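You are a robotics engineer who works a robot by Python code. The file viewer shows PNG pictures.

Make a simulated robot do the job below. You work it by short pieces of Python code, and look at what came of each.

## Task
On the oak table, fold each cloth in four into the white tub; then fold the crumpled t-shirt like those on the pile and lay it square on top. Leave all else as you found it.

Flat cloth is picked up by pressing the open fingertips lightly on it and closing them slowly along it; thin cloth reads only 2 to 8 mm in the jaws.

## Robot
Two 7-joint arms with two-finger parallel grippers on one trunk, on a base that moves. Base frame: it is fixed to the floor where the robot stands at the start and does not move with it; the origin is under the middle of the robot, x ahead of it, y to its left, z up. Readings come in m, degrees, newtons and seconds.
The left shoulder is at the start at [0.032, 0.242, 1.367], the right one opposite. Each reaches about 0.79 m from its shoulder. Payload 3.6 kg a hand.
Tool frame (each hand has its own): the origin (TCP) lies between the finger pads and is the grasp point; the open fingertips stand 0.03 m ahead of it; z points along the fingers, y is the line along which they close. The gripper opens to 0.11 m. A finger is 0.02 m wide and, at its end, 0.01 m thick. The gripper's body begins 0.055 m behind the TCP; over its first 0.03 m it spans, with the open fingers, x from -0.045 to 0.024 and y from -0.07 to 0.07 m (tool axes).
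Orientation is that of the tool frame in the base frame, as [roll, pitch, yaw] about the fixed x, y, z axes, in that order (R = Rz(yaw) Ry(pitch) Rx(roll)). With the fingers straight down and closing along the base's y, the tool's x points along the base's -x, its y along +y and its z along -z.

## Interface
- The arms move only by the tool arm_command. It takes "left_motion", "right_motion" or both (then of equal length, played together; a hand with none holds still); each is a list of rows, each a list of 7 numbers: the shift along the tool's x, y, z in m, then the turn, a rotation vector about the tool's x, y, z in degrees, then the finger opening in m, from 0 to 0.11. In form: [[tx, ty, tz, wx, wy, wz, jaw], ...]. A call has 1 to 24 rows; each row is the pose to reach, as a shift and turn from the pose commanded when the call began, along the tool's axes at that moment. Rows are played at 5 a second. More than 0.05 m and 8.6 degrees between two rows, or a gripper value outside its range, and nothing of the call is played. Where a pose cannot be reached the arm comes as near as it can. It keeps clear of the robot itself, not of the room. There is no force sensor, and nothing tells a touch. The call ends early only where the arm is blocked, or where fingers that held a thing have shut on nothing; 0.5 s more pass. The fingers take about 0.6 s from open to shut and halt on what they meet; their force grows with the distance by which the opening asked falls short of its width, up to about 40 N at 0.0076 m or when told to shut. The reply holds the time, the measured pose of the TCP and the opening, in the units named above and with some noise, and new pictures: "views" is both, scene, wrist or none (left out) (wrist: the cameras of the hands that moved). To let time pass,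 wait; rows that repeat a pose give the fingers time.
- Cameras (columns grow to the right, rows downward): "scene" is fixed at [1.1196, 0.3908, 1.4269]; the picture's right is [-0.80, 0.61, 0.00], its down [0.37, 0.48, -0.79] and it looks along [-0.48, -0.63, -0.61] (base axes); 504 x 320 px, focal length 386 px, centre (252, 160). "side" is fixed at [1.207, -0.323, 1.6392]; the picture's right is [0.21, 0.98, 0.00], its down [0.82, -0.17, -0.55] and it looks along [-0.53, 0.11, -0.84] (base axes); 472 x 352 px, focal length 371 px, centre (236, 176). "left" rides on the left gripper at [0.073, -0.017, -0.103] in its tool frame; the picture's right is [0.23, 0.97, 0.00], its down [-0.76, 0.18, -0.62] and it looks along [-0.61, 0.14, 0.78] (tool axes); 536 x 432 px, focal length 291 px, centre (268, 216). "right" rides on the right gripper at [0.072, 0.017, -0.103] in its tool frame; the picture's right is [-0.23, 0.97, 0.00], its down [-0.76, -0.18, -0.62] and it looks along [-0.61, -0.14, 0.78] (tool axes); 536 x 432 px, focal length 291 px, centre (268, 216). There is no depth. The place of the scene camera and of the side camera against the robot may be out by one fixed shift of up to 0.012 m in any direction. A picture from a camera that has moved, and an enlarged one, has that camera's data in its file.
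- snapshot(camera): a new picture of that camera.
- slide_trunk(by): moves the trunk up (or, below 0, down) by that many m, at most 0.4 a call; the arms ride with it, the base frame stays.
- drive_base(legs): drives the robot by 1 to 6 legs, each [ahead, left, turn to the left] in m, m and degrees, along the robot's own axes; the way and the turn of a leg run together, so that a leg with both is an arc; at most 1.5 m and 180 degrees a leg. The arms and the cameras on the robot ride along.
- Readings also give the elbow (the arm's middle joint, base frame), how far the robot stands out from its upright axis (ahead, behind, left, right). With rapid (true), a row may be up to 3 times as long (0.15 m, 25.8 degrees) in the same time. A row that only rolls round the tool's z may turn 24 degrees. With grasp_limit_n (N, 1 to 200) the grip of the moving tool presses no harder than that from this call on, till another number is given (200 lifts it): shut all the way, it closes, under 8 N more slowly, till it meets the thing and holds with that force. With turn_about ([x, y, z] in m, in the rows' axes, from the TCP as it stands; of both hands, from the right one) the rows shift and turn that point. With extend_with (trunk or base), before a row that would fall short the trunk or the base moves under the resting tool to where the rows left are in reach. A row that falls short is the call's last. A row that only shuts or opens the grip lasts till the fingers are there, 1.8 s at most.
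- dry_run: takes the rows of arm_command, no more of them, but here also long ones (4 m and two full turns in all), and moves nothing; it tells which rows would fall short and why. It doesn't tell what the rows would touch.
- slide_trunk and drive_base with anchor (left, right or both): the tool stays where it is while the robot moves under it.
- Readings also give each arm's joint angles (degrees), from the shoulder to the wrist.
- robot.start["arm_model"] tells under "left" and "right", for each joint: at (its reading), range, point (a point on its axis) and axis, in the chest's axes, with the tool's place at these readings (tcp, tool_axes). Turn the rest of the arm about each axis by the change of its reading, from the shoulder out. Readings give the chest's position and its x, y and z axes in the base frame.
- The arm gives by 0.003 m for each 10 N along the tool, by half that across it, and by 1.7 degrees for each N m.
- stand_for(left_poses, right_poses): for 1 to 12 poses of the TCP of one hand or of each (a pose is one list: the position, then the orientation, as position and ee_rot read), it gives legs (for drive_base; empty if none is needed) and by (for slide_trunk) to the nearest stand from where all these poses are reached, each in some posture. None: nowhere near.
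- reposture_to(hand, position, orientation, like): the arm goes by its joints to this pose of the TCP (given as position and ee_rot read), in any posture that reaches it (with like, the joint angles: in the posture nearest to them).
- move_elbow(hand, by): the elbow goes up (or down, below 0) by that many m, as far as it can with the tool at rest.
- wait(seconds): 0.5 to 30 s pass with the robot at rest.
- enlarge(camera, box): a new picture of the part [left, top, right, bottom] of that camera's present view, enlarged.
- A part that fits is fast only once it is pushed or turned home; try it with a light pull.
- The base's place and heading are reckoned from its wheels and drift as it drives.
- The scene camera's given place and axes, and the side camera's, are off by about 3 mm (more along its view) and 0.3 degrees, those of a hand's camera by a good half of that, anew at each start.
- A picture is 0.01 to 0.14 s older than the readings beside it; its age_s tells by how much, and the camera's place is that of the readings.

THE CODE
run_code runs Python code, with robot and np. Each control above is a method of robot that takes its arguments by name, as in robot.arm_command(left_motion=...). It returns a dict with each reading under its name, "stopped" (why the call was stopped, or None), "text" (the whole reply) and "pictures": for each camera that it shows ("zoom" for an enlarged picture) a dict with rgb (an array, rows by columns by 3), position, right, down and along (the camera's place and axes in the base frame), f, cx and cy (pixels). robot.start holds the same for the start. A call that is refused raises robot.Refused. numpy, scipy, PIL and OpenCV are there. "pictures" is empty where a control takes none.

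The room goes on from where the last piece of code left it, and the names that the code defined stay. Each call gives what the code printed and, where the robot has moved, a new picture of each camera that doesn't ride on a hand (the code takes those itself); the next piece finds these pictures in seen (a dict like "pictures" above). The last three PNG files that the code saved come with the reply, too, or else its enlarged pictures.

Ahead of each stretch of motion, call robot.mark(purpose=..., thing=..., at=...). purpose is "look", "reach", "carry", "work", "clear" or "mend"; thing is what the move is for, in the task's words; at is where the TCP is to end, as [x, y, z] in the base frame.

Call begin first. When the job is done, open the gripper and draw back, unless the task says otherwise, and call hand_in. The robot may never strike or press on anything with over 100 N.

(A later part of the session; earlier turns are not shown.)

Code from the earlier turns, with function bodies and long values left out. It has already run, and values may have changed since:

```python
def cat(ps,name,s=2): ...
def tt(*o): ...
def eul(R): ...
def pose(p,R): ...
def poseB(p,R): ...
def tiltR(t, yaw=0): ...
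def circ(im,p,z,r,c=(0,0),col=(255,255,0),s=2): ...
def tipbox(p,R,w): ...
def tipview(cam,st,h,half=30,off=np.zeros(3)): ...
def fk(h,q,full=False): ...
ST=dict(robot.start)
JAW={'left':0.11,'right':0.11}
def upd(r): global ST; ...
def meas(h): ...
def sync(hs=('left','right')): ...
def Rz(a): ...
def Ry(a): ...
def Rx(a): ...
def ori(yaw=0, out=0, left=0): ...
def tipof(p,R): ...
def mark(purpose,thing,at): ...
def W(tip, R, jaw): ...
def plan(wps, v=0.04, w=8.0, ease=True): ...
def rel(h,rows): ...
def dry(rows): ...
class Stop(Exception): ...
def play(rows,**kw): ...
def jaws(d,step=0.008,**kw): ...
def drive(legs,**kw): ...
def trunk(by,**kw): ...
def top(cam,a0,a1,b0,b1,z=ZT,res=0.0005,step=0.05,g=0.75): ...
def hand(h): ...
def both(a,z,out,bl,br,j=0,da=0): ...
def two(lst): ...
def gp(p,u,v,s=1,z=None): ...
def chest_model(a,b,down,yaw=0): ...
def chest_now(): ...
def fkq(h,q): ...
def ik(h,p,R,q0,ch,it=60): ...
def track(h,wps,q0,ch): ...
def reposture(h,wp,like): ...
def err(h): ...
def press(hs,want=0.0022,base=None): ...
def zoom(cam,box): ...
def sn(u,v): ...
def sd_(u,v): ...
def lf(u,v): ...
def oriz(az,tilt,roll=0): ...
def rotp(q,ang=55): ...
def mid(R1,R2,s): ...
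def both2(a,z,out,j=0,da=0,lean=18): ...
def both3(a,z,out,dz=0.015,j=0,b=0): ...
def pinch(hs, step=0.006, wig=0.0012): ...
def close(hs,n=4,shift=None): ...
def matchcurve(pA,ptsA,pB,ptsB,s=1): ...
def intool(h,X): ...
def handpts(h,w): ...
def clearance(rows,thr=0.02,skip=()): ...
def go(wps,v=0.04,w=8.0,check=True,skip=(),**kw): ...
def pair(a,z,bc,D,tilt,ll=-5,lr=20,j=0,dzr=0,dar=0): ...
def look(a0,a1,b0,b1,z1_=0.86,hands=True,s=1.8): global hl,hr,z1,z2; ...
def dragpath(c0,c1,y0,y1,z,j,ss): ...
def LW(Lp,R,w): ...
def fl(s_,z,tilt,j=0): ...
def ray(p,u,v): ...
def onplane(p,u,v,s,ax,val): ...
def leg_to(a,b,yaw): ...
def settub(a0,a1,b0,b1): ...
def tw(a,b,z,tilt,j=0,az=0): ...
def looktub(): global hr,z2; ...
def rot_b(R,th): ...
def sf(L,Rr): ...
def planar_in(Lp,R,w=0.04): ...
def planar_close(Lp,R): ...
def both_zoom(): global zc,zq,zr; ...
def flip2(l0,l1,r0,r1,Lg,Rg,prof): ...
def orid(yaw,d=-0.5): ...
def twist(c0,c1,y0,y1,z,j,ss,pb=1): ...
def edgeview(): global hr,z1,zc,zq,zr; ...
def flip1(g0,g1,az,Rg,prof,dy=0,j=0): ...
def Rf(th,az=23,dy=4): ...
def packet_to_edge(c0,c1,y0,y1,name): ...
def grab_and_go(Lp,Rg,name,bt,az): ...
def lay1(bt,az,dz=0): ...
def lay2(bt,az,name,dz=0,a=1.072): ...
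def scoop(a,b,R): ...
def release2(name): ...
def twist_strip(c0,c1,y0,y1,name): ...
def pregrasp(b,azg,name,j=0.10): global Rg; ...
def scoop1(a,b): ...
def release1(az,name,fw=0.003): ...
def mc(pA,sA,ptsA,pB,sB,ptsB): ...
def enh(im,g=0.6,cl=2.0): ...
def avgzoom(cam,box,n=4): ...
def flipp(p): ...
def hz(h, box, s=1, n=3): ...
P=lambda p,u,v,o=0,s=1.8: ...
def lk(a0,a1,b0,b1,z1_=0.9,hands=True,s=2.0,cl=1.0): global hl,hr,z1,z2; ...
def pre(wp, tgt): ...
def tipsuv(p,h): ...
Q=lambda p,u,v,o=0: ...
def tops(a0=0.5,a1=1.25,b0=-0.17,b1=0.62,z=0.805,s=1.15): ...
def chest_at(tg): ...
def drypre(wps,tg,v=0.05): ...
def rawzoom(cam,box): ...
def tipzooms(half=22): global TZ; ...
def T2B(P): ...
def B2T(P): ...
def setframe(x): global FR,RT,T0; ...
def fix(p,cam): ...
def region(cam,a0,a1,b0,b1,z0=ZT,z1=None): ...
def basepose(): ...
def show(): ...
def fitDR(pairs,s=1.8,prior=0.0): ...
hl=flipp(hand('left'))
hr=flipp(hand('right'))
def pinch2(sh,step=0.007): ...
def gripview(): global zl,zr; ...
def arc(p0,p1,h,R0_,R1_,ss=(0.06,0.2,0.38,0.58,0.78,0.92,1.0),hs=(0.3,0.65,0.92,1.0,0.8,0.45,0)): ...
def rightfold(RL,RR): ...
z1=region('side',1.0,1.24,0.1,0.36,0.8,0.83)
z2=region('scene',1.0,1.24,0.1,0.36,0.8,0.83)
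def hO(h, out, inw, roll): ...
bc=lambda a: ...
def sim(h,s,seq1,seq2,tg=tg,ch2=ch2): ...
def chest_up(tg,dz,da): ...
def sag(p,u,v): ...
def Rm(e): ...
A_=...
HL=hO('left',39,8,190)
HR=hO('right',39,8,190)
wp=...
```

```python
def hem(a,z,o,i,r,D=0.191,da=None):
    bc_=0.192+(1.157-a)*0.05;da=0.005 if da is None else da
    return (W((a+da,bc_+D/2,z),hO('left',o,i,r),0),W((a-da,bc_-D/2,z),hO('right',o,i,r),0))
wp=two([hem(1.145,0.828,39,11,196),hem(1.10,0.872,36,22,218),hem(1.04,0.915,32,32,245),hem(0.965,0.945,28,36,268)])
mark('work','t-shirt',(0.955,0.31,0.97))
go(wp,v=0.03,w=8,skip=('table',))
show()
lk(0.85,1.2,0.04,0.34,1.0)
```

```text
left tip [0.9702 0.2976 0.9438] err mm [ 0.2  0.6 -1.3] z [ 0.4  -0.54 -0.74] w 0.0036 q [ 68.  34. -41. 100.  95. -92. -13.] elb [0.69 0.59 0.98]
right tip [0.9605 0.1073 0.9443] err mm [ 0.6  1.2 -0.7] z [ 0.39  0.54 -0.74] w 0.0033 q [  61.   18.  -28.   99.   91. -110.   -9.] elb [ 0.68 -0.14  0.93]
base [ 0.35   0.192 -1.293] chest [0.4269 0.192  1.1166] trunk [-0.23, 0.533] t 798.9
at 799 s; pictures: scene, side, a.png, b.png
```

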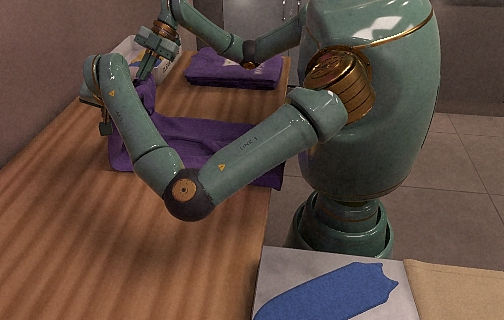

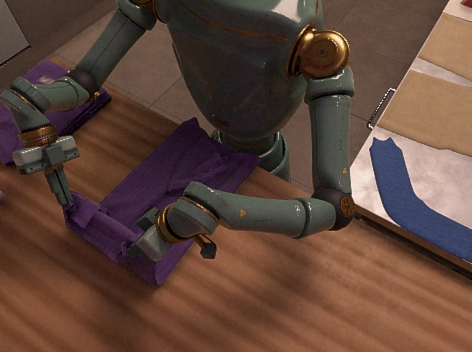

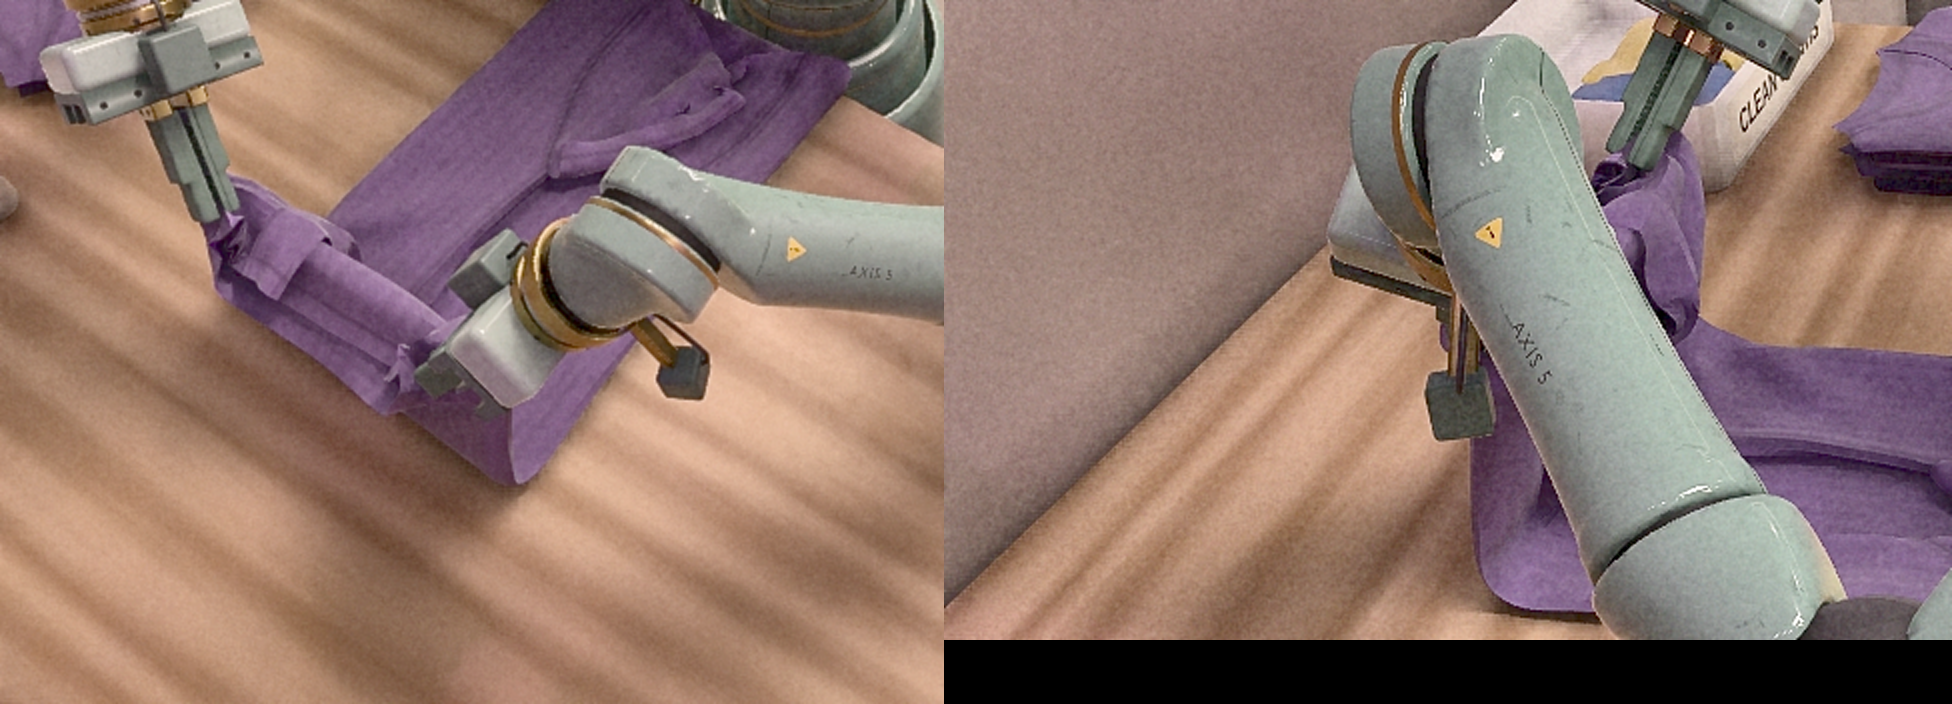

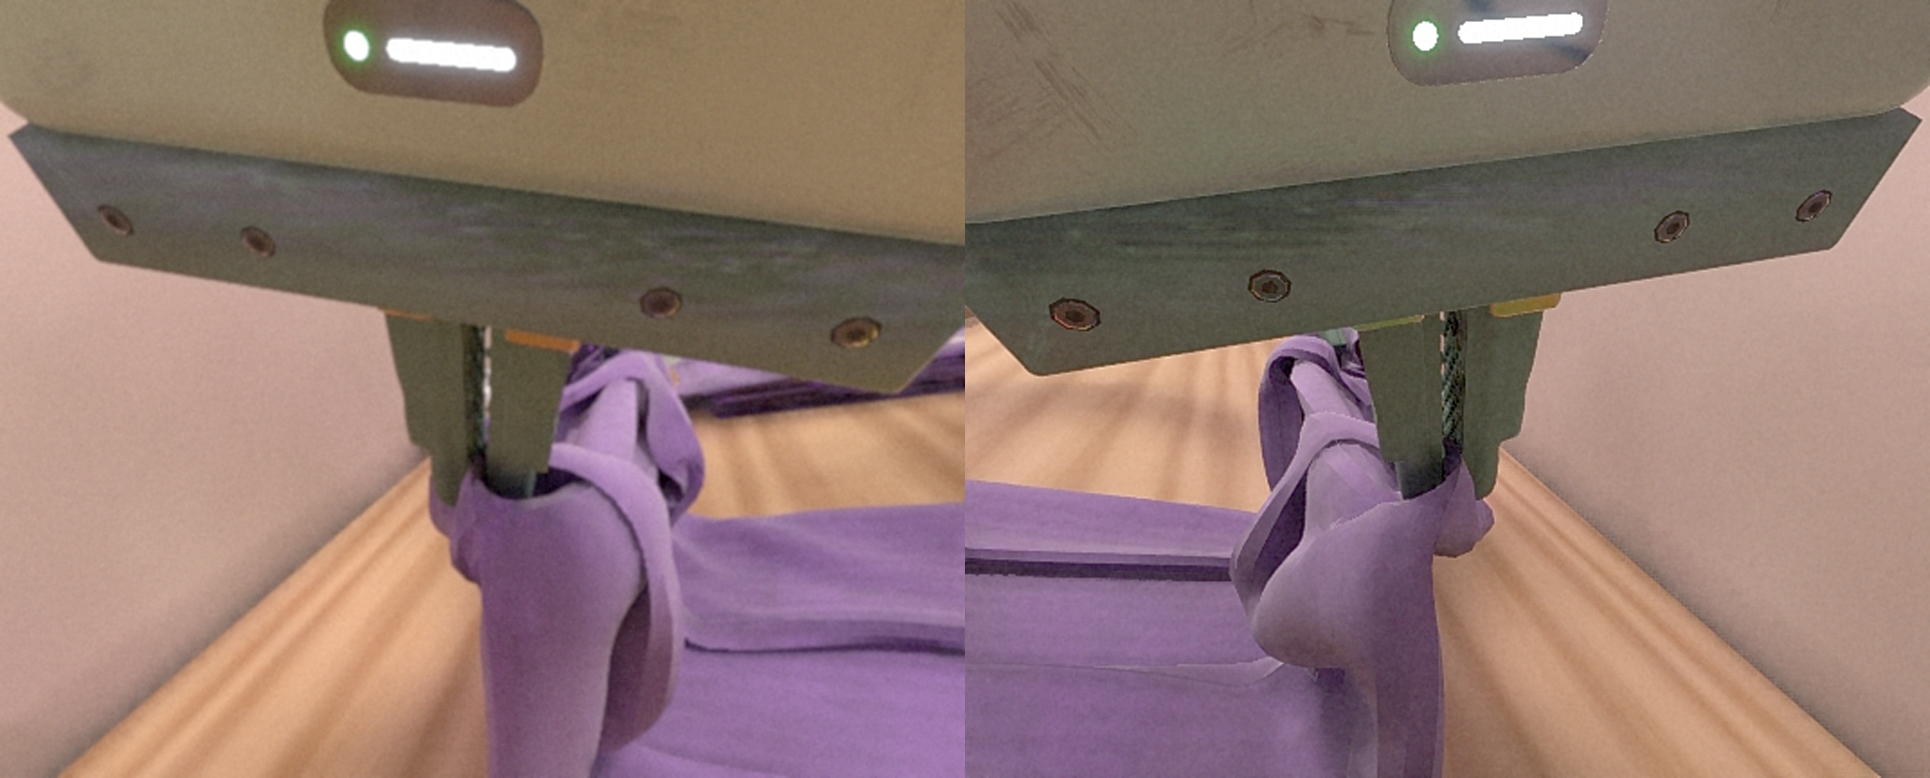

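```python
mark('work','t-shirt',(0.81,0.32,1.07))
trunk(0.105);JAW['left']=0;JAW['right']=0
drive([leg_to(0.212,0.2,-1.3)]);JAW['left']=0;JAW['right']=0
show()
lk(0.65,1.0,0.04,0.36,1.08)
```

```text
left tip [0.8285 0.3067 1.051 ] err mm [0. 0. 0.] z [ 0.4  -0.54 -0.74] w 0.0036 q [ 71.  35. -52.  90.  98. -82. -19.] elb [0.53 0.6  1.12]
right tip [0.8188 0.1154 1.0507] err mm [0. 0. 0.] z [ 0.4   0.54 -0.74] w 0.0033 q [ 69.  28. -48.  89.  94. -87. -17.] elb [ 0.52 -0.17  1.1 ]
base [ 0.207  0.2   -1.293] chest [0.2493 0.2014 1.2217] trunk [-0.335, 0.428] t 803.0
at 804 s; pictures: scene, side, a.png, b.png
```

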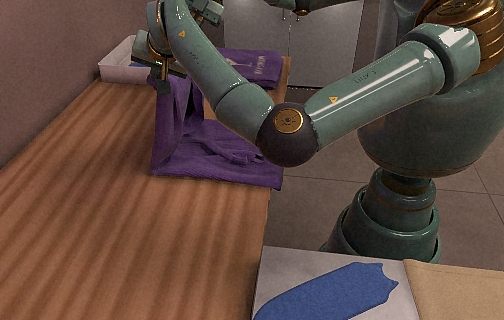

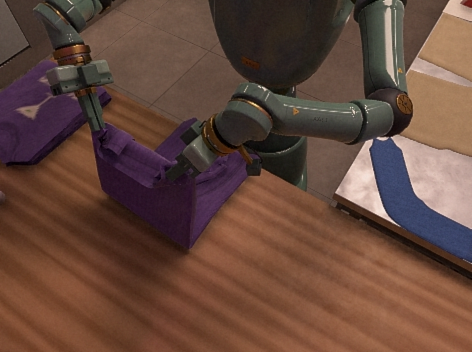

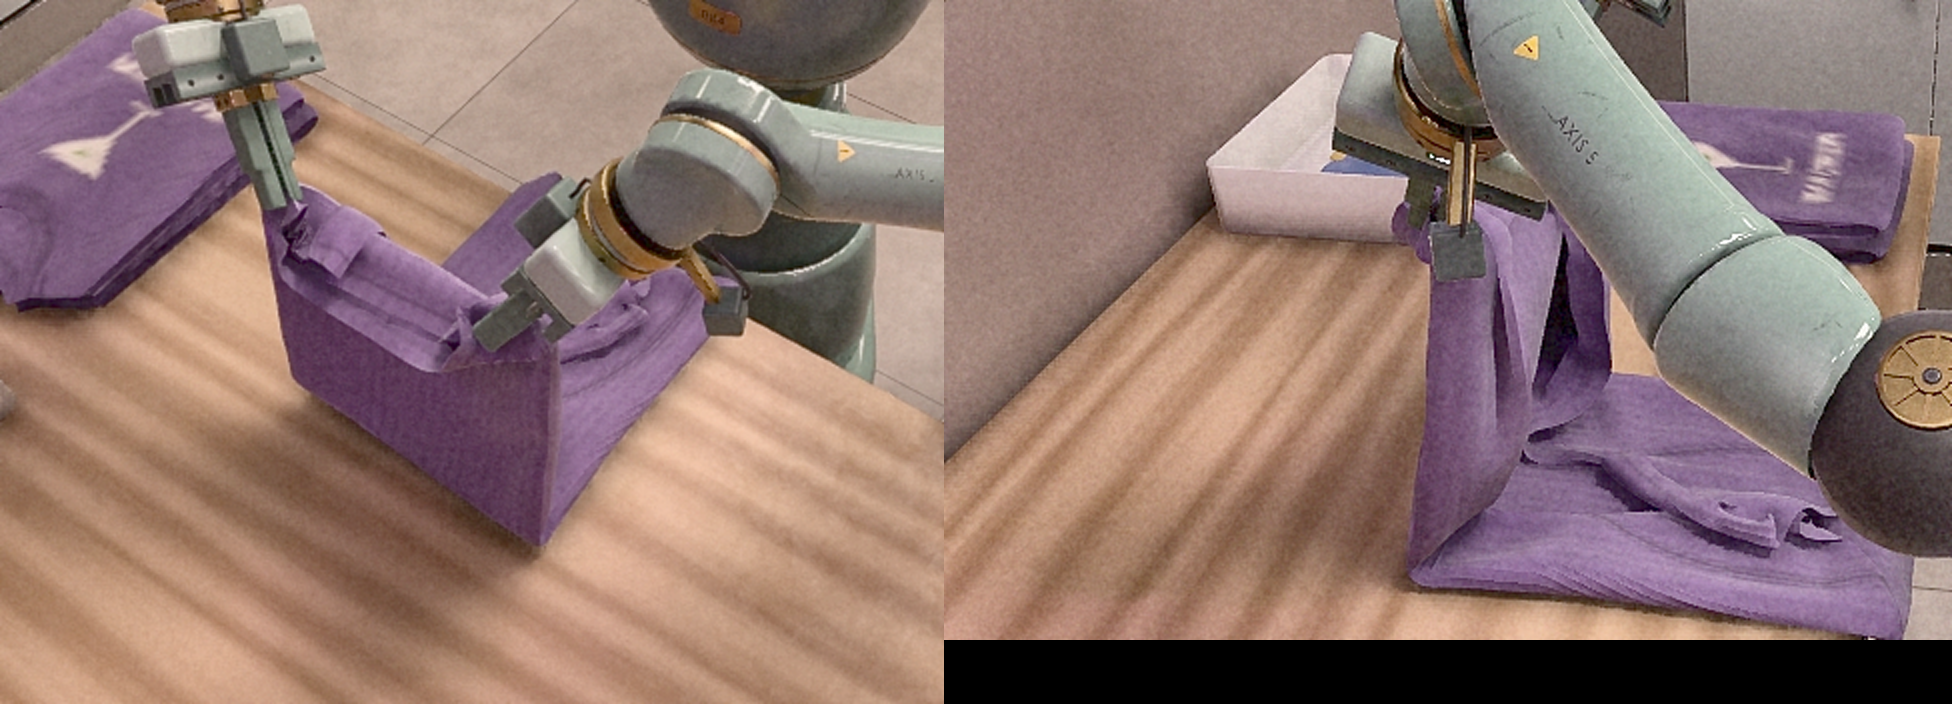

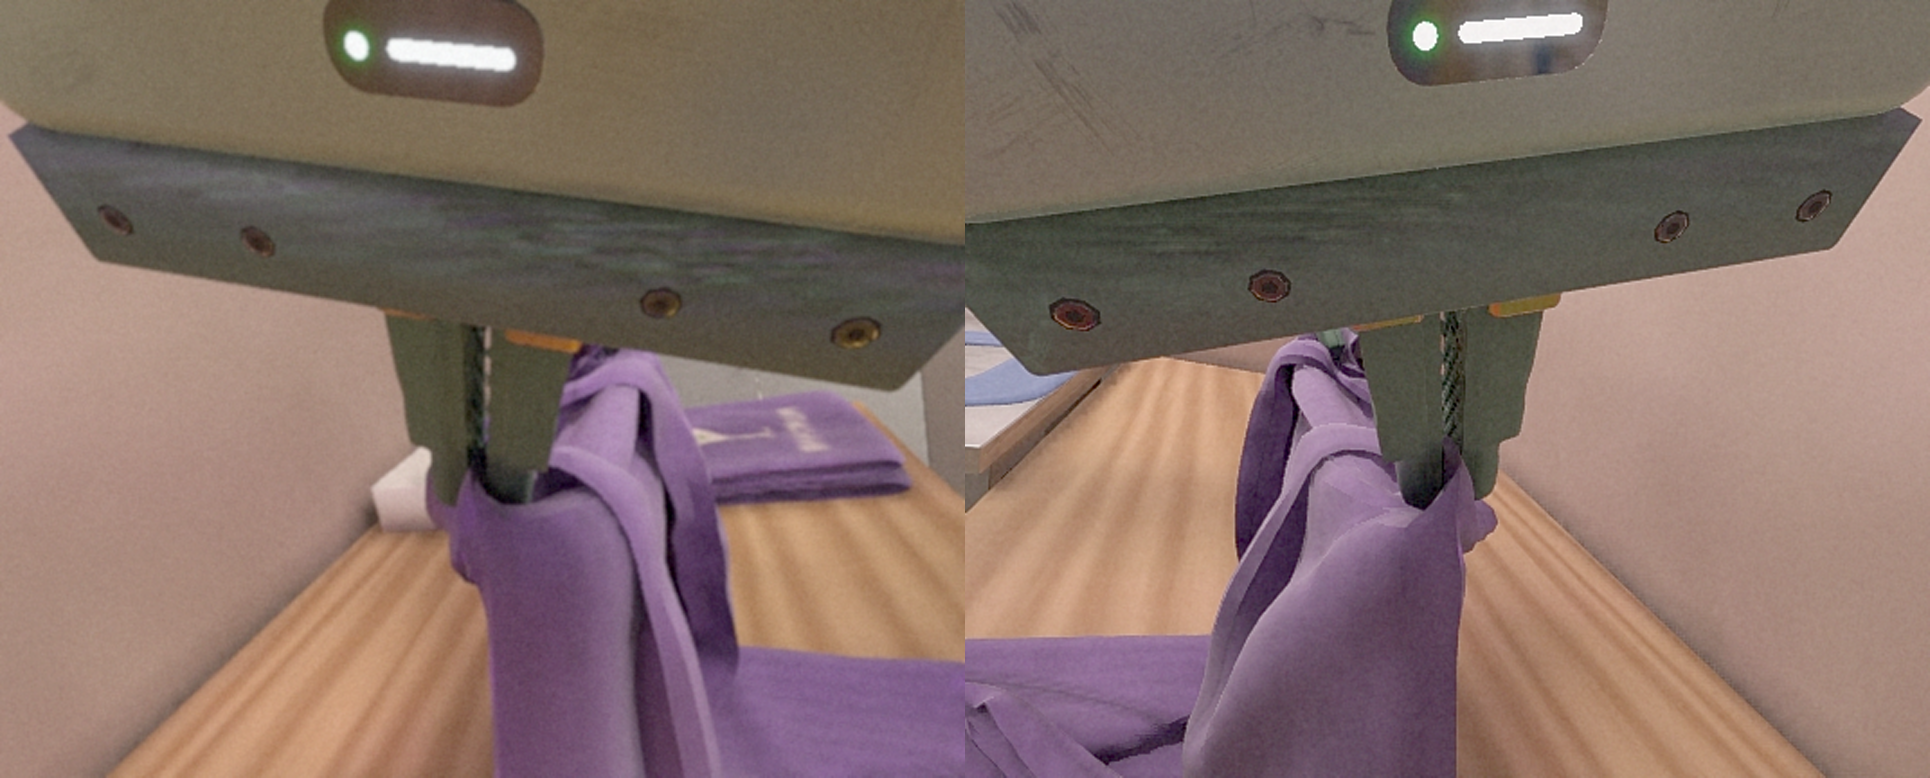

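```python
print('foldL',tt(P(z1,543,546,0,2),P(z2,1412,580,944,2)))
print('foldR',gp(z1,297,385,2,0.815))
za=zoom('side',[80,110,215,205]);zb=zoom('scene',[135,30,225,130])
cat([enh(za['rgb'],0.55,2),enh(zb['rgb'],0.6,2)],'a.png',2)
tops(0.47,1.0,-0.0,0.45,z=0.81,s=1.6)
```

```text
foldL (array([0.8658, 0.3472, 0.8114]), array([0.0015, 0.0015]))
foldR [0.864 0.068 0.815]
at 804 s; pictures: a.png, c.png
```

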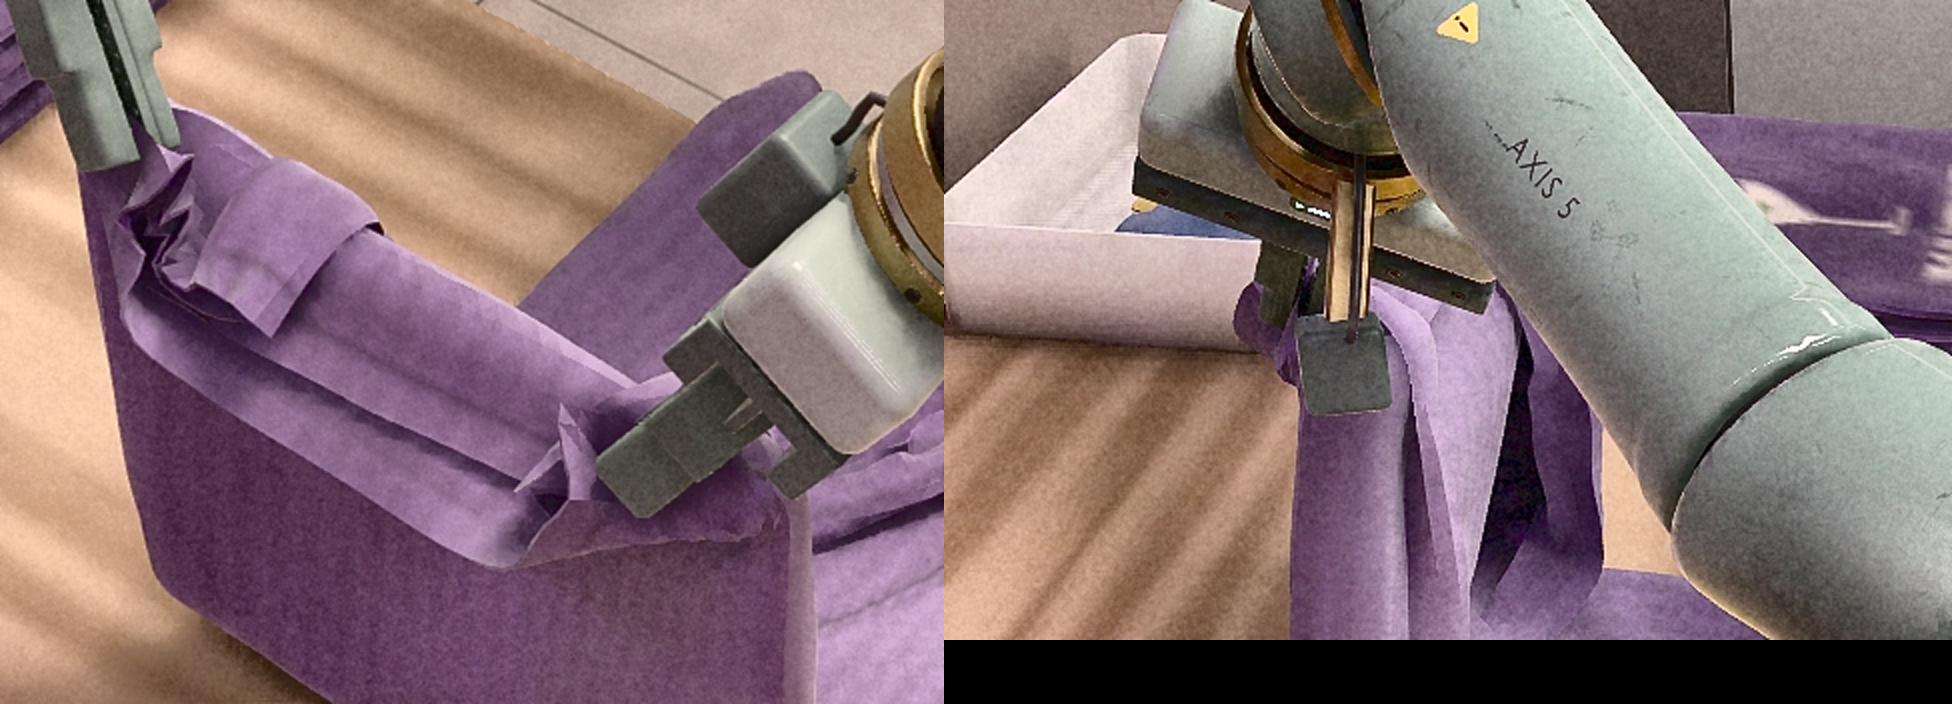

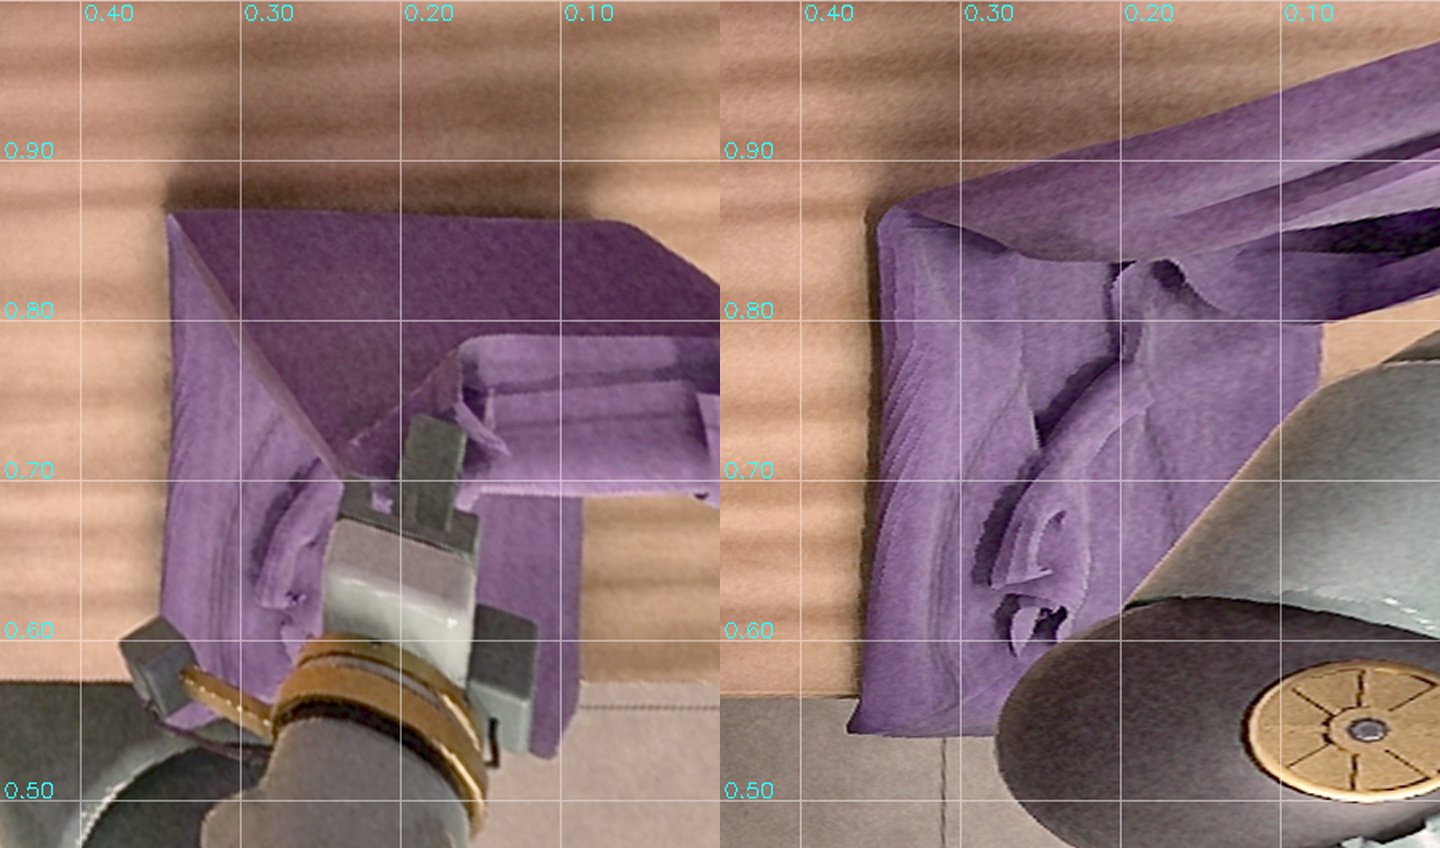

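```python
def hem(a,z,o,i,r,D=0.191,da=0.005,db=0):
    bc_=0.2105+(0.824-a)*0.04+db
    return (W((a+da,bc_+D/2,z),hO('left',o,i,r),0),W((a-da,bc_-D/2,z),hO('right',o,i,r),0))
full=two([hem(0.80,1.045,28,56,275,0.2),hem(0.78,1.03,22,66,300,0.205),hem(0.755,1.008,8,64,328,0.205),hem(0.69,0.95,-5,56,342,0.205),hem(0.62,0.885,-8,46,345,0.205),hem(0.565,0.835,-8,38,345,0.205)])
rows=plan(full,0.04,8.4);print(dry(rows),clearance(rows))
for h in full: track(h,full[h],ST[h+'_joint angles'],chest_now())
```

```text
every row is in reach {}
   [0.805 0.311 1.045] [ 60.  38. -42.  87. 115. -74. -44.] err 0.000 elb [0.5  0.62 1.08]
   [0.785 0.315 1.03 ] [ 53.  36. -35.  82. 128. -80. -77.] err 0.000 elb [0.48 0.61 1.06]
   [0.76  0.316 1.008] [ 50.  34. -32.  82. 131. -89. -99.] err 0.000 elb [0.48 0.6  1.04]
   [0.695 0.318 0.95 ] [  42.   38.  -34.   92.  127.  -92. -106.] err 0.000 elb [0.45 0.62 1.03]
   [0.625 0.321 0.885] [  33.   43.  -37.  104.  116.  -89. -103.] err 0.000 elb [0.41 0.64 1.01]
   [0.57  0.323 0.835] [ 26.  45. -41. 112. 104. -86. -98.] err 0.000 elb [0.38 0.65 1.01]
   [0.795 0.111 1.045] [ 58.  31. -39.  88. 110. -78. -40.] err 0.000 elb [ 0.49 -0.19  1.07]
   [0.775 0.11  1.03 ] [ 52.  29. -32.  83. 123. -82. -73.] err 0.000 elb [ 0.48 -0.18  1.04]
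   [0.75  0.111 1.008] [ 50.  28. -30.  83. 125. -91. -95.] err 0.000 elb [ 0.47 -0.18  1.03]
   [0.685 0.113 0.95 ] [  42.   31.  -33.   93.  122.  -95. -101.] err 0.000 elb [ 0.44 -0.19  1.01]
   [0.615 0.116 0.885] [ 34.  34. -38. 104. 111. -93. -98.] err 0.000 elb [ 0.4  -0.2   0.99]
   [0.56  0.118 0.835] [ 27.  36. -42. 112.  99. -92. -92.] err 0.000 elb [ 0.37 -0.21  0.98]
at 804 s; pictures: scene, side
```

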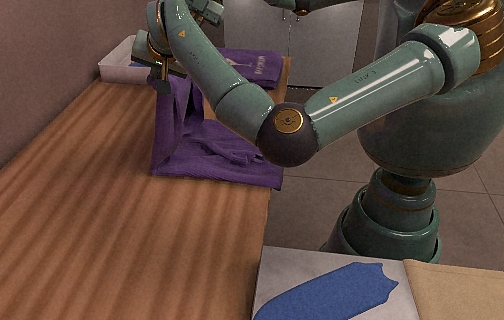

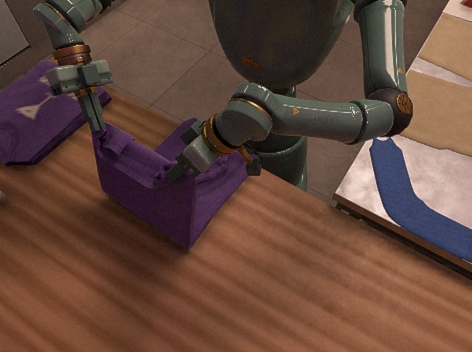

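```python
mark('work','t-shirt',(0.755,0.34,1.02))
go({h:full[h][:3] for h in full},v=0.03,w=8)
show()
lk(0.62,0.95,0.04,0.36,1.06)
```

```text
left tip [0.7617 0.3162 1.0067] err mm [ 1.7  0.4 -1.2] z [ 0.06 -0.9  -0.44] w 0.0033 q [ 50.  34. -30.  82. 130. -90. -98.] elb [0.48 0.6  1.04]
right tip [0.7515 0.1113 1.0071] err mm [ 1.7  0.6 -0.8] z [ 0.05  0.9  -0.44] w 0.003 q [ 49.  27. -29.  83. 125. -93. -94.] elb [ 0.47 -0.17  1.03]
base [ 0.208  0.2   -1.293] chest [0.2515 0.2014 1.2214] trunk [-0.335, 0.428] t 806.8
at 807 s; pictures: scene, side, a.png, b.png
```

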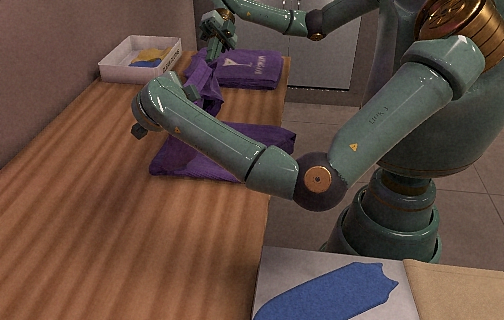

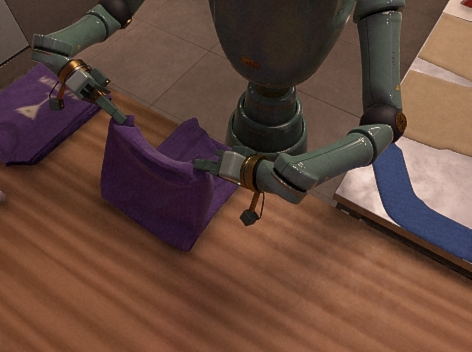

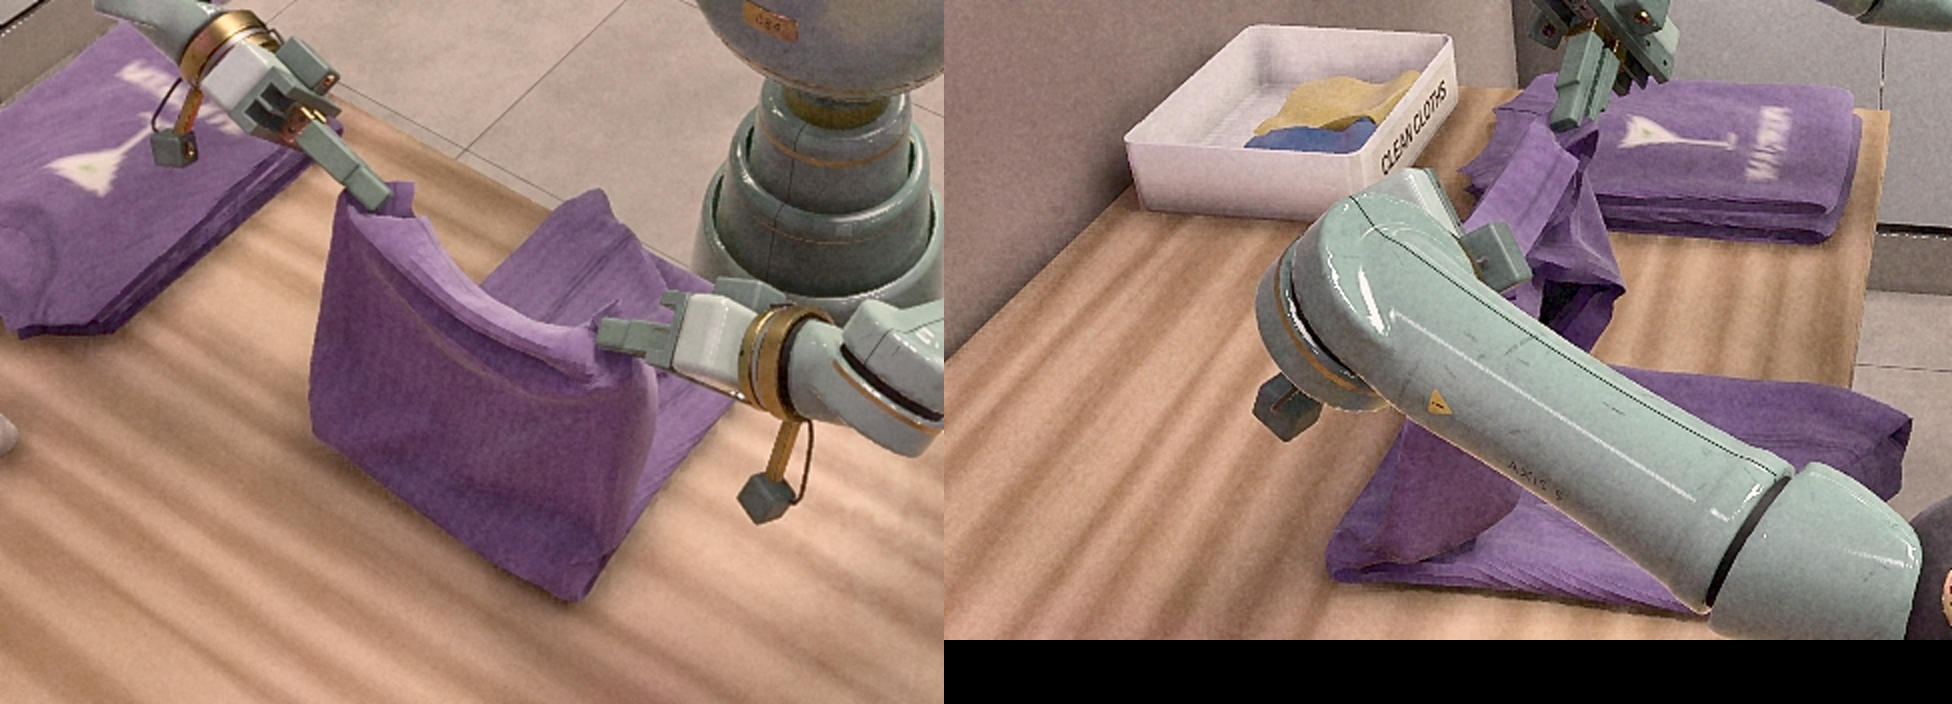

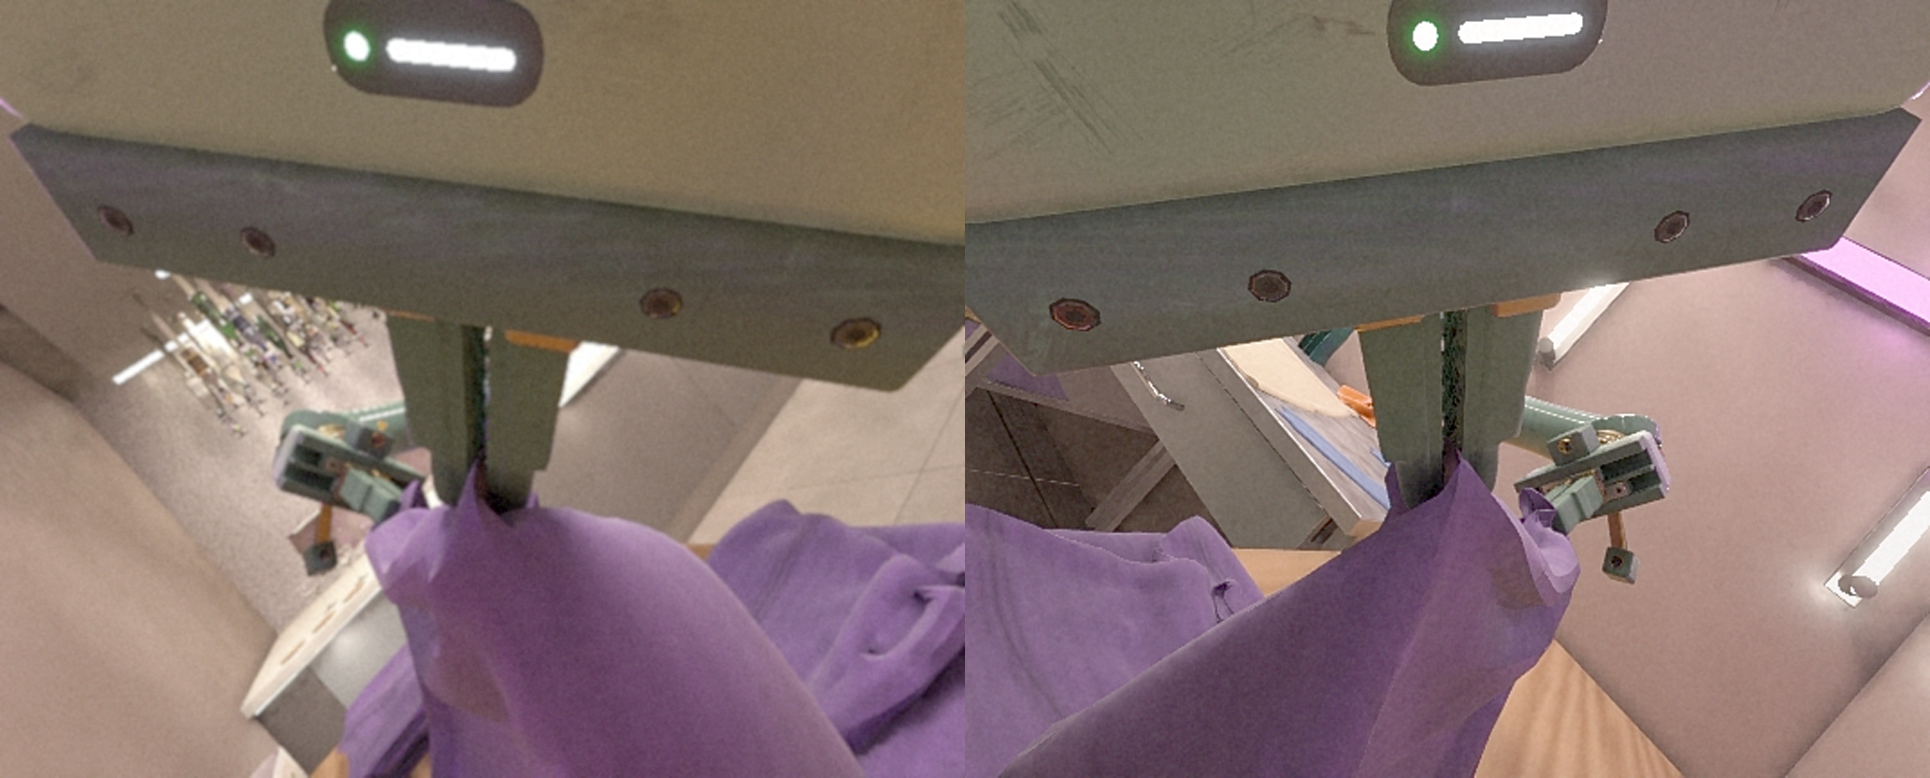

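```python
za=zoom('side',[90,105,230,255]);zb=zoom('scene',[140,50,250,190])
cat([enh(za['rgb'],0.55,2),enh(zb['rgb'],0.6,2)],'a.png',2)
tops(0.47,1.0,-0.0,0.45,z=0.812,s=1.6)
```

```text
at 807 s; pictures: a.png, c.png
```

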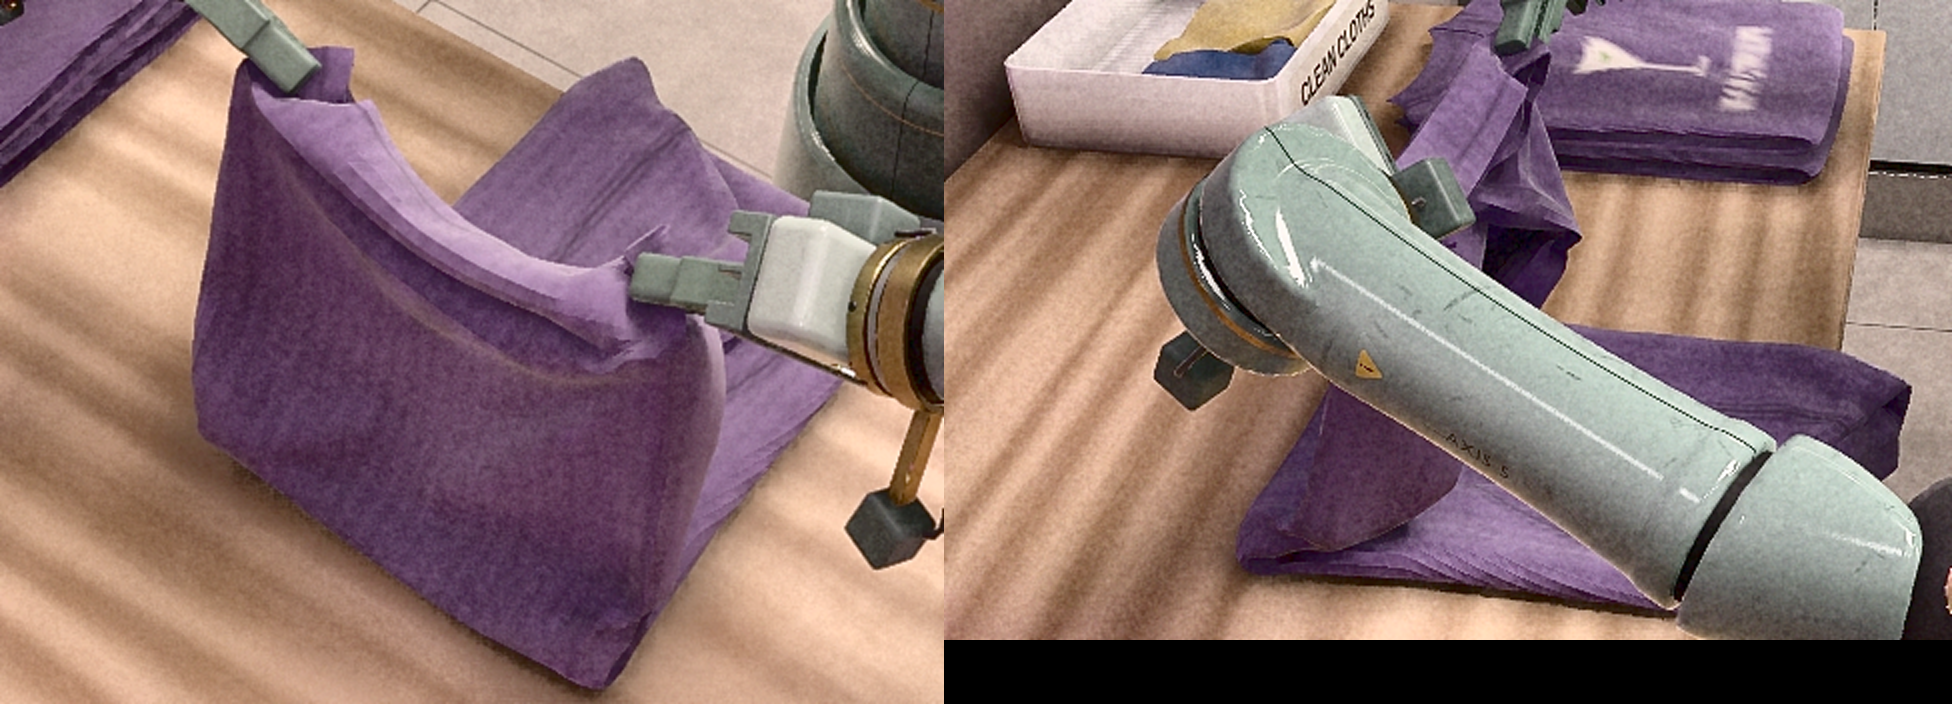

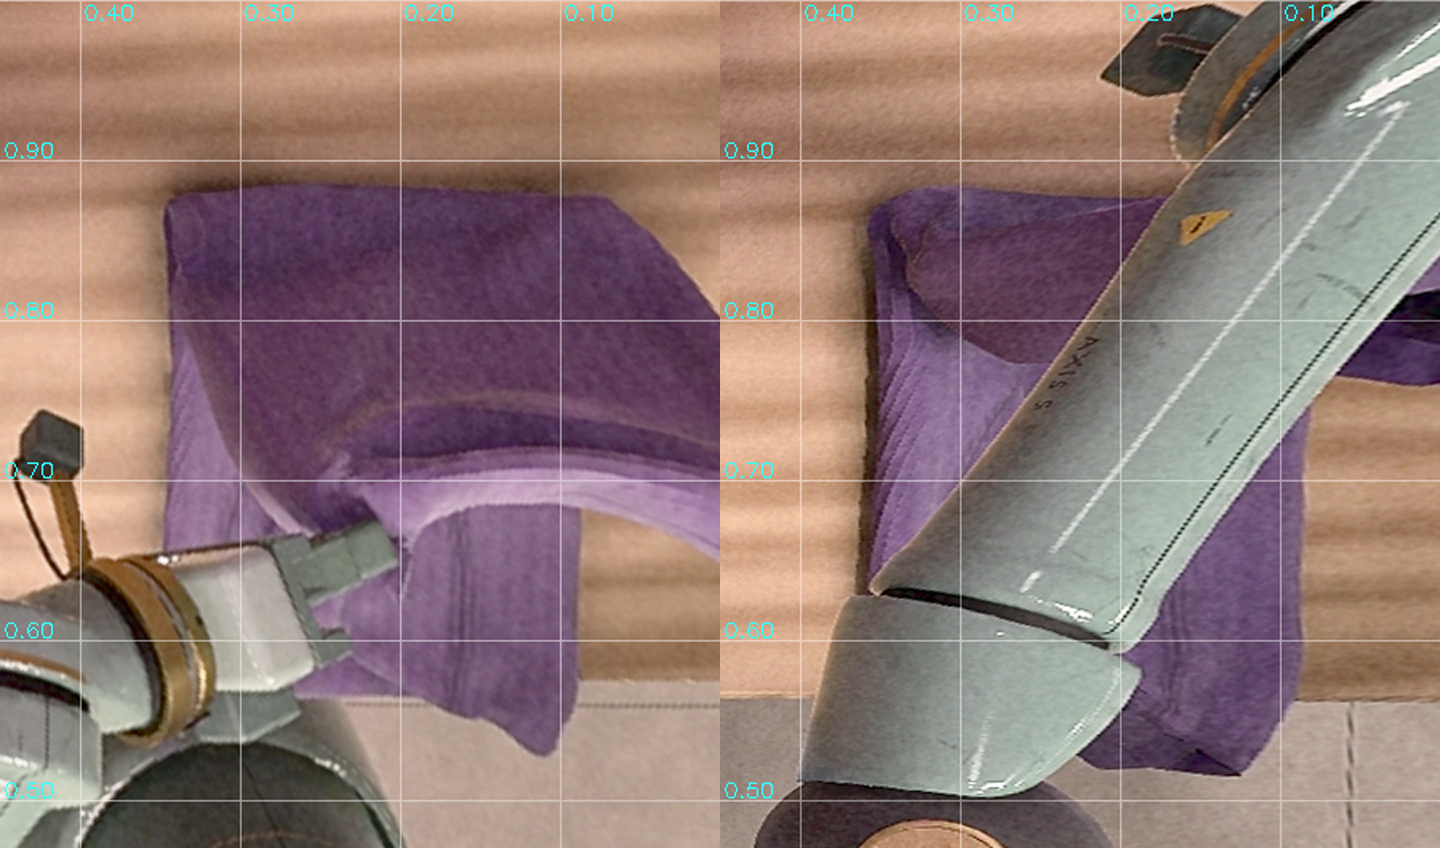

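```python
wp=two([hem(0.715,0.995,2,61,336,0.211),hem(0.665,0.965,-4,57,343,0.216),hem(0.615,0.92,-8,51,347,0.217),hem(0.584,0.878,-8,45,348,0.217)])
mark('work','t-shirt',(0.59,0.35,0.9))
go(wp,v=0.022,w=6)
show()
lk(0.5,0.9,0.04,0.36,0.92)
tops(0.47,1.0,-0.0,0.45,z=0.815,s=1.6)
```

```text
left tip [0.5904 0.3283 0.8772] err mm [ 1.6 -0.3 -0.8] z [-0.1 -0.7 -0.7] w 0.0033 q [  26.   45.  -34.  111.  113.  -89. -104.] elb [0.38 0.65 1.01]
right tip [0.5801 0.1111 0.8773] err mm [ 1.  -0.5 -0.7] z [-0.1  0.7 -0.7] w 0.003 q [ 27.  36. -35. 112. 108. -94. -98.] elb [ 0.37 -0.21  0.98]
base [ 0.208  0.2   -1.293] chest [0.2514 0.2012 1.2215] trunk [-0.335, 0.428] t 809.9
at 810 s; pictures: scene, side, a.png, b.png, c.png
```

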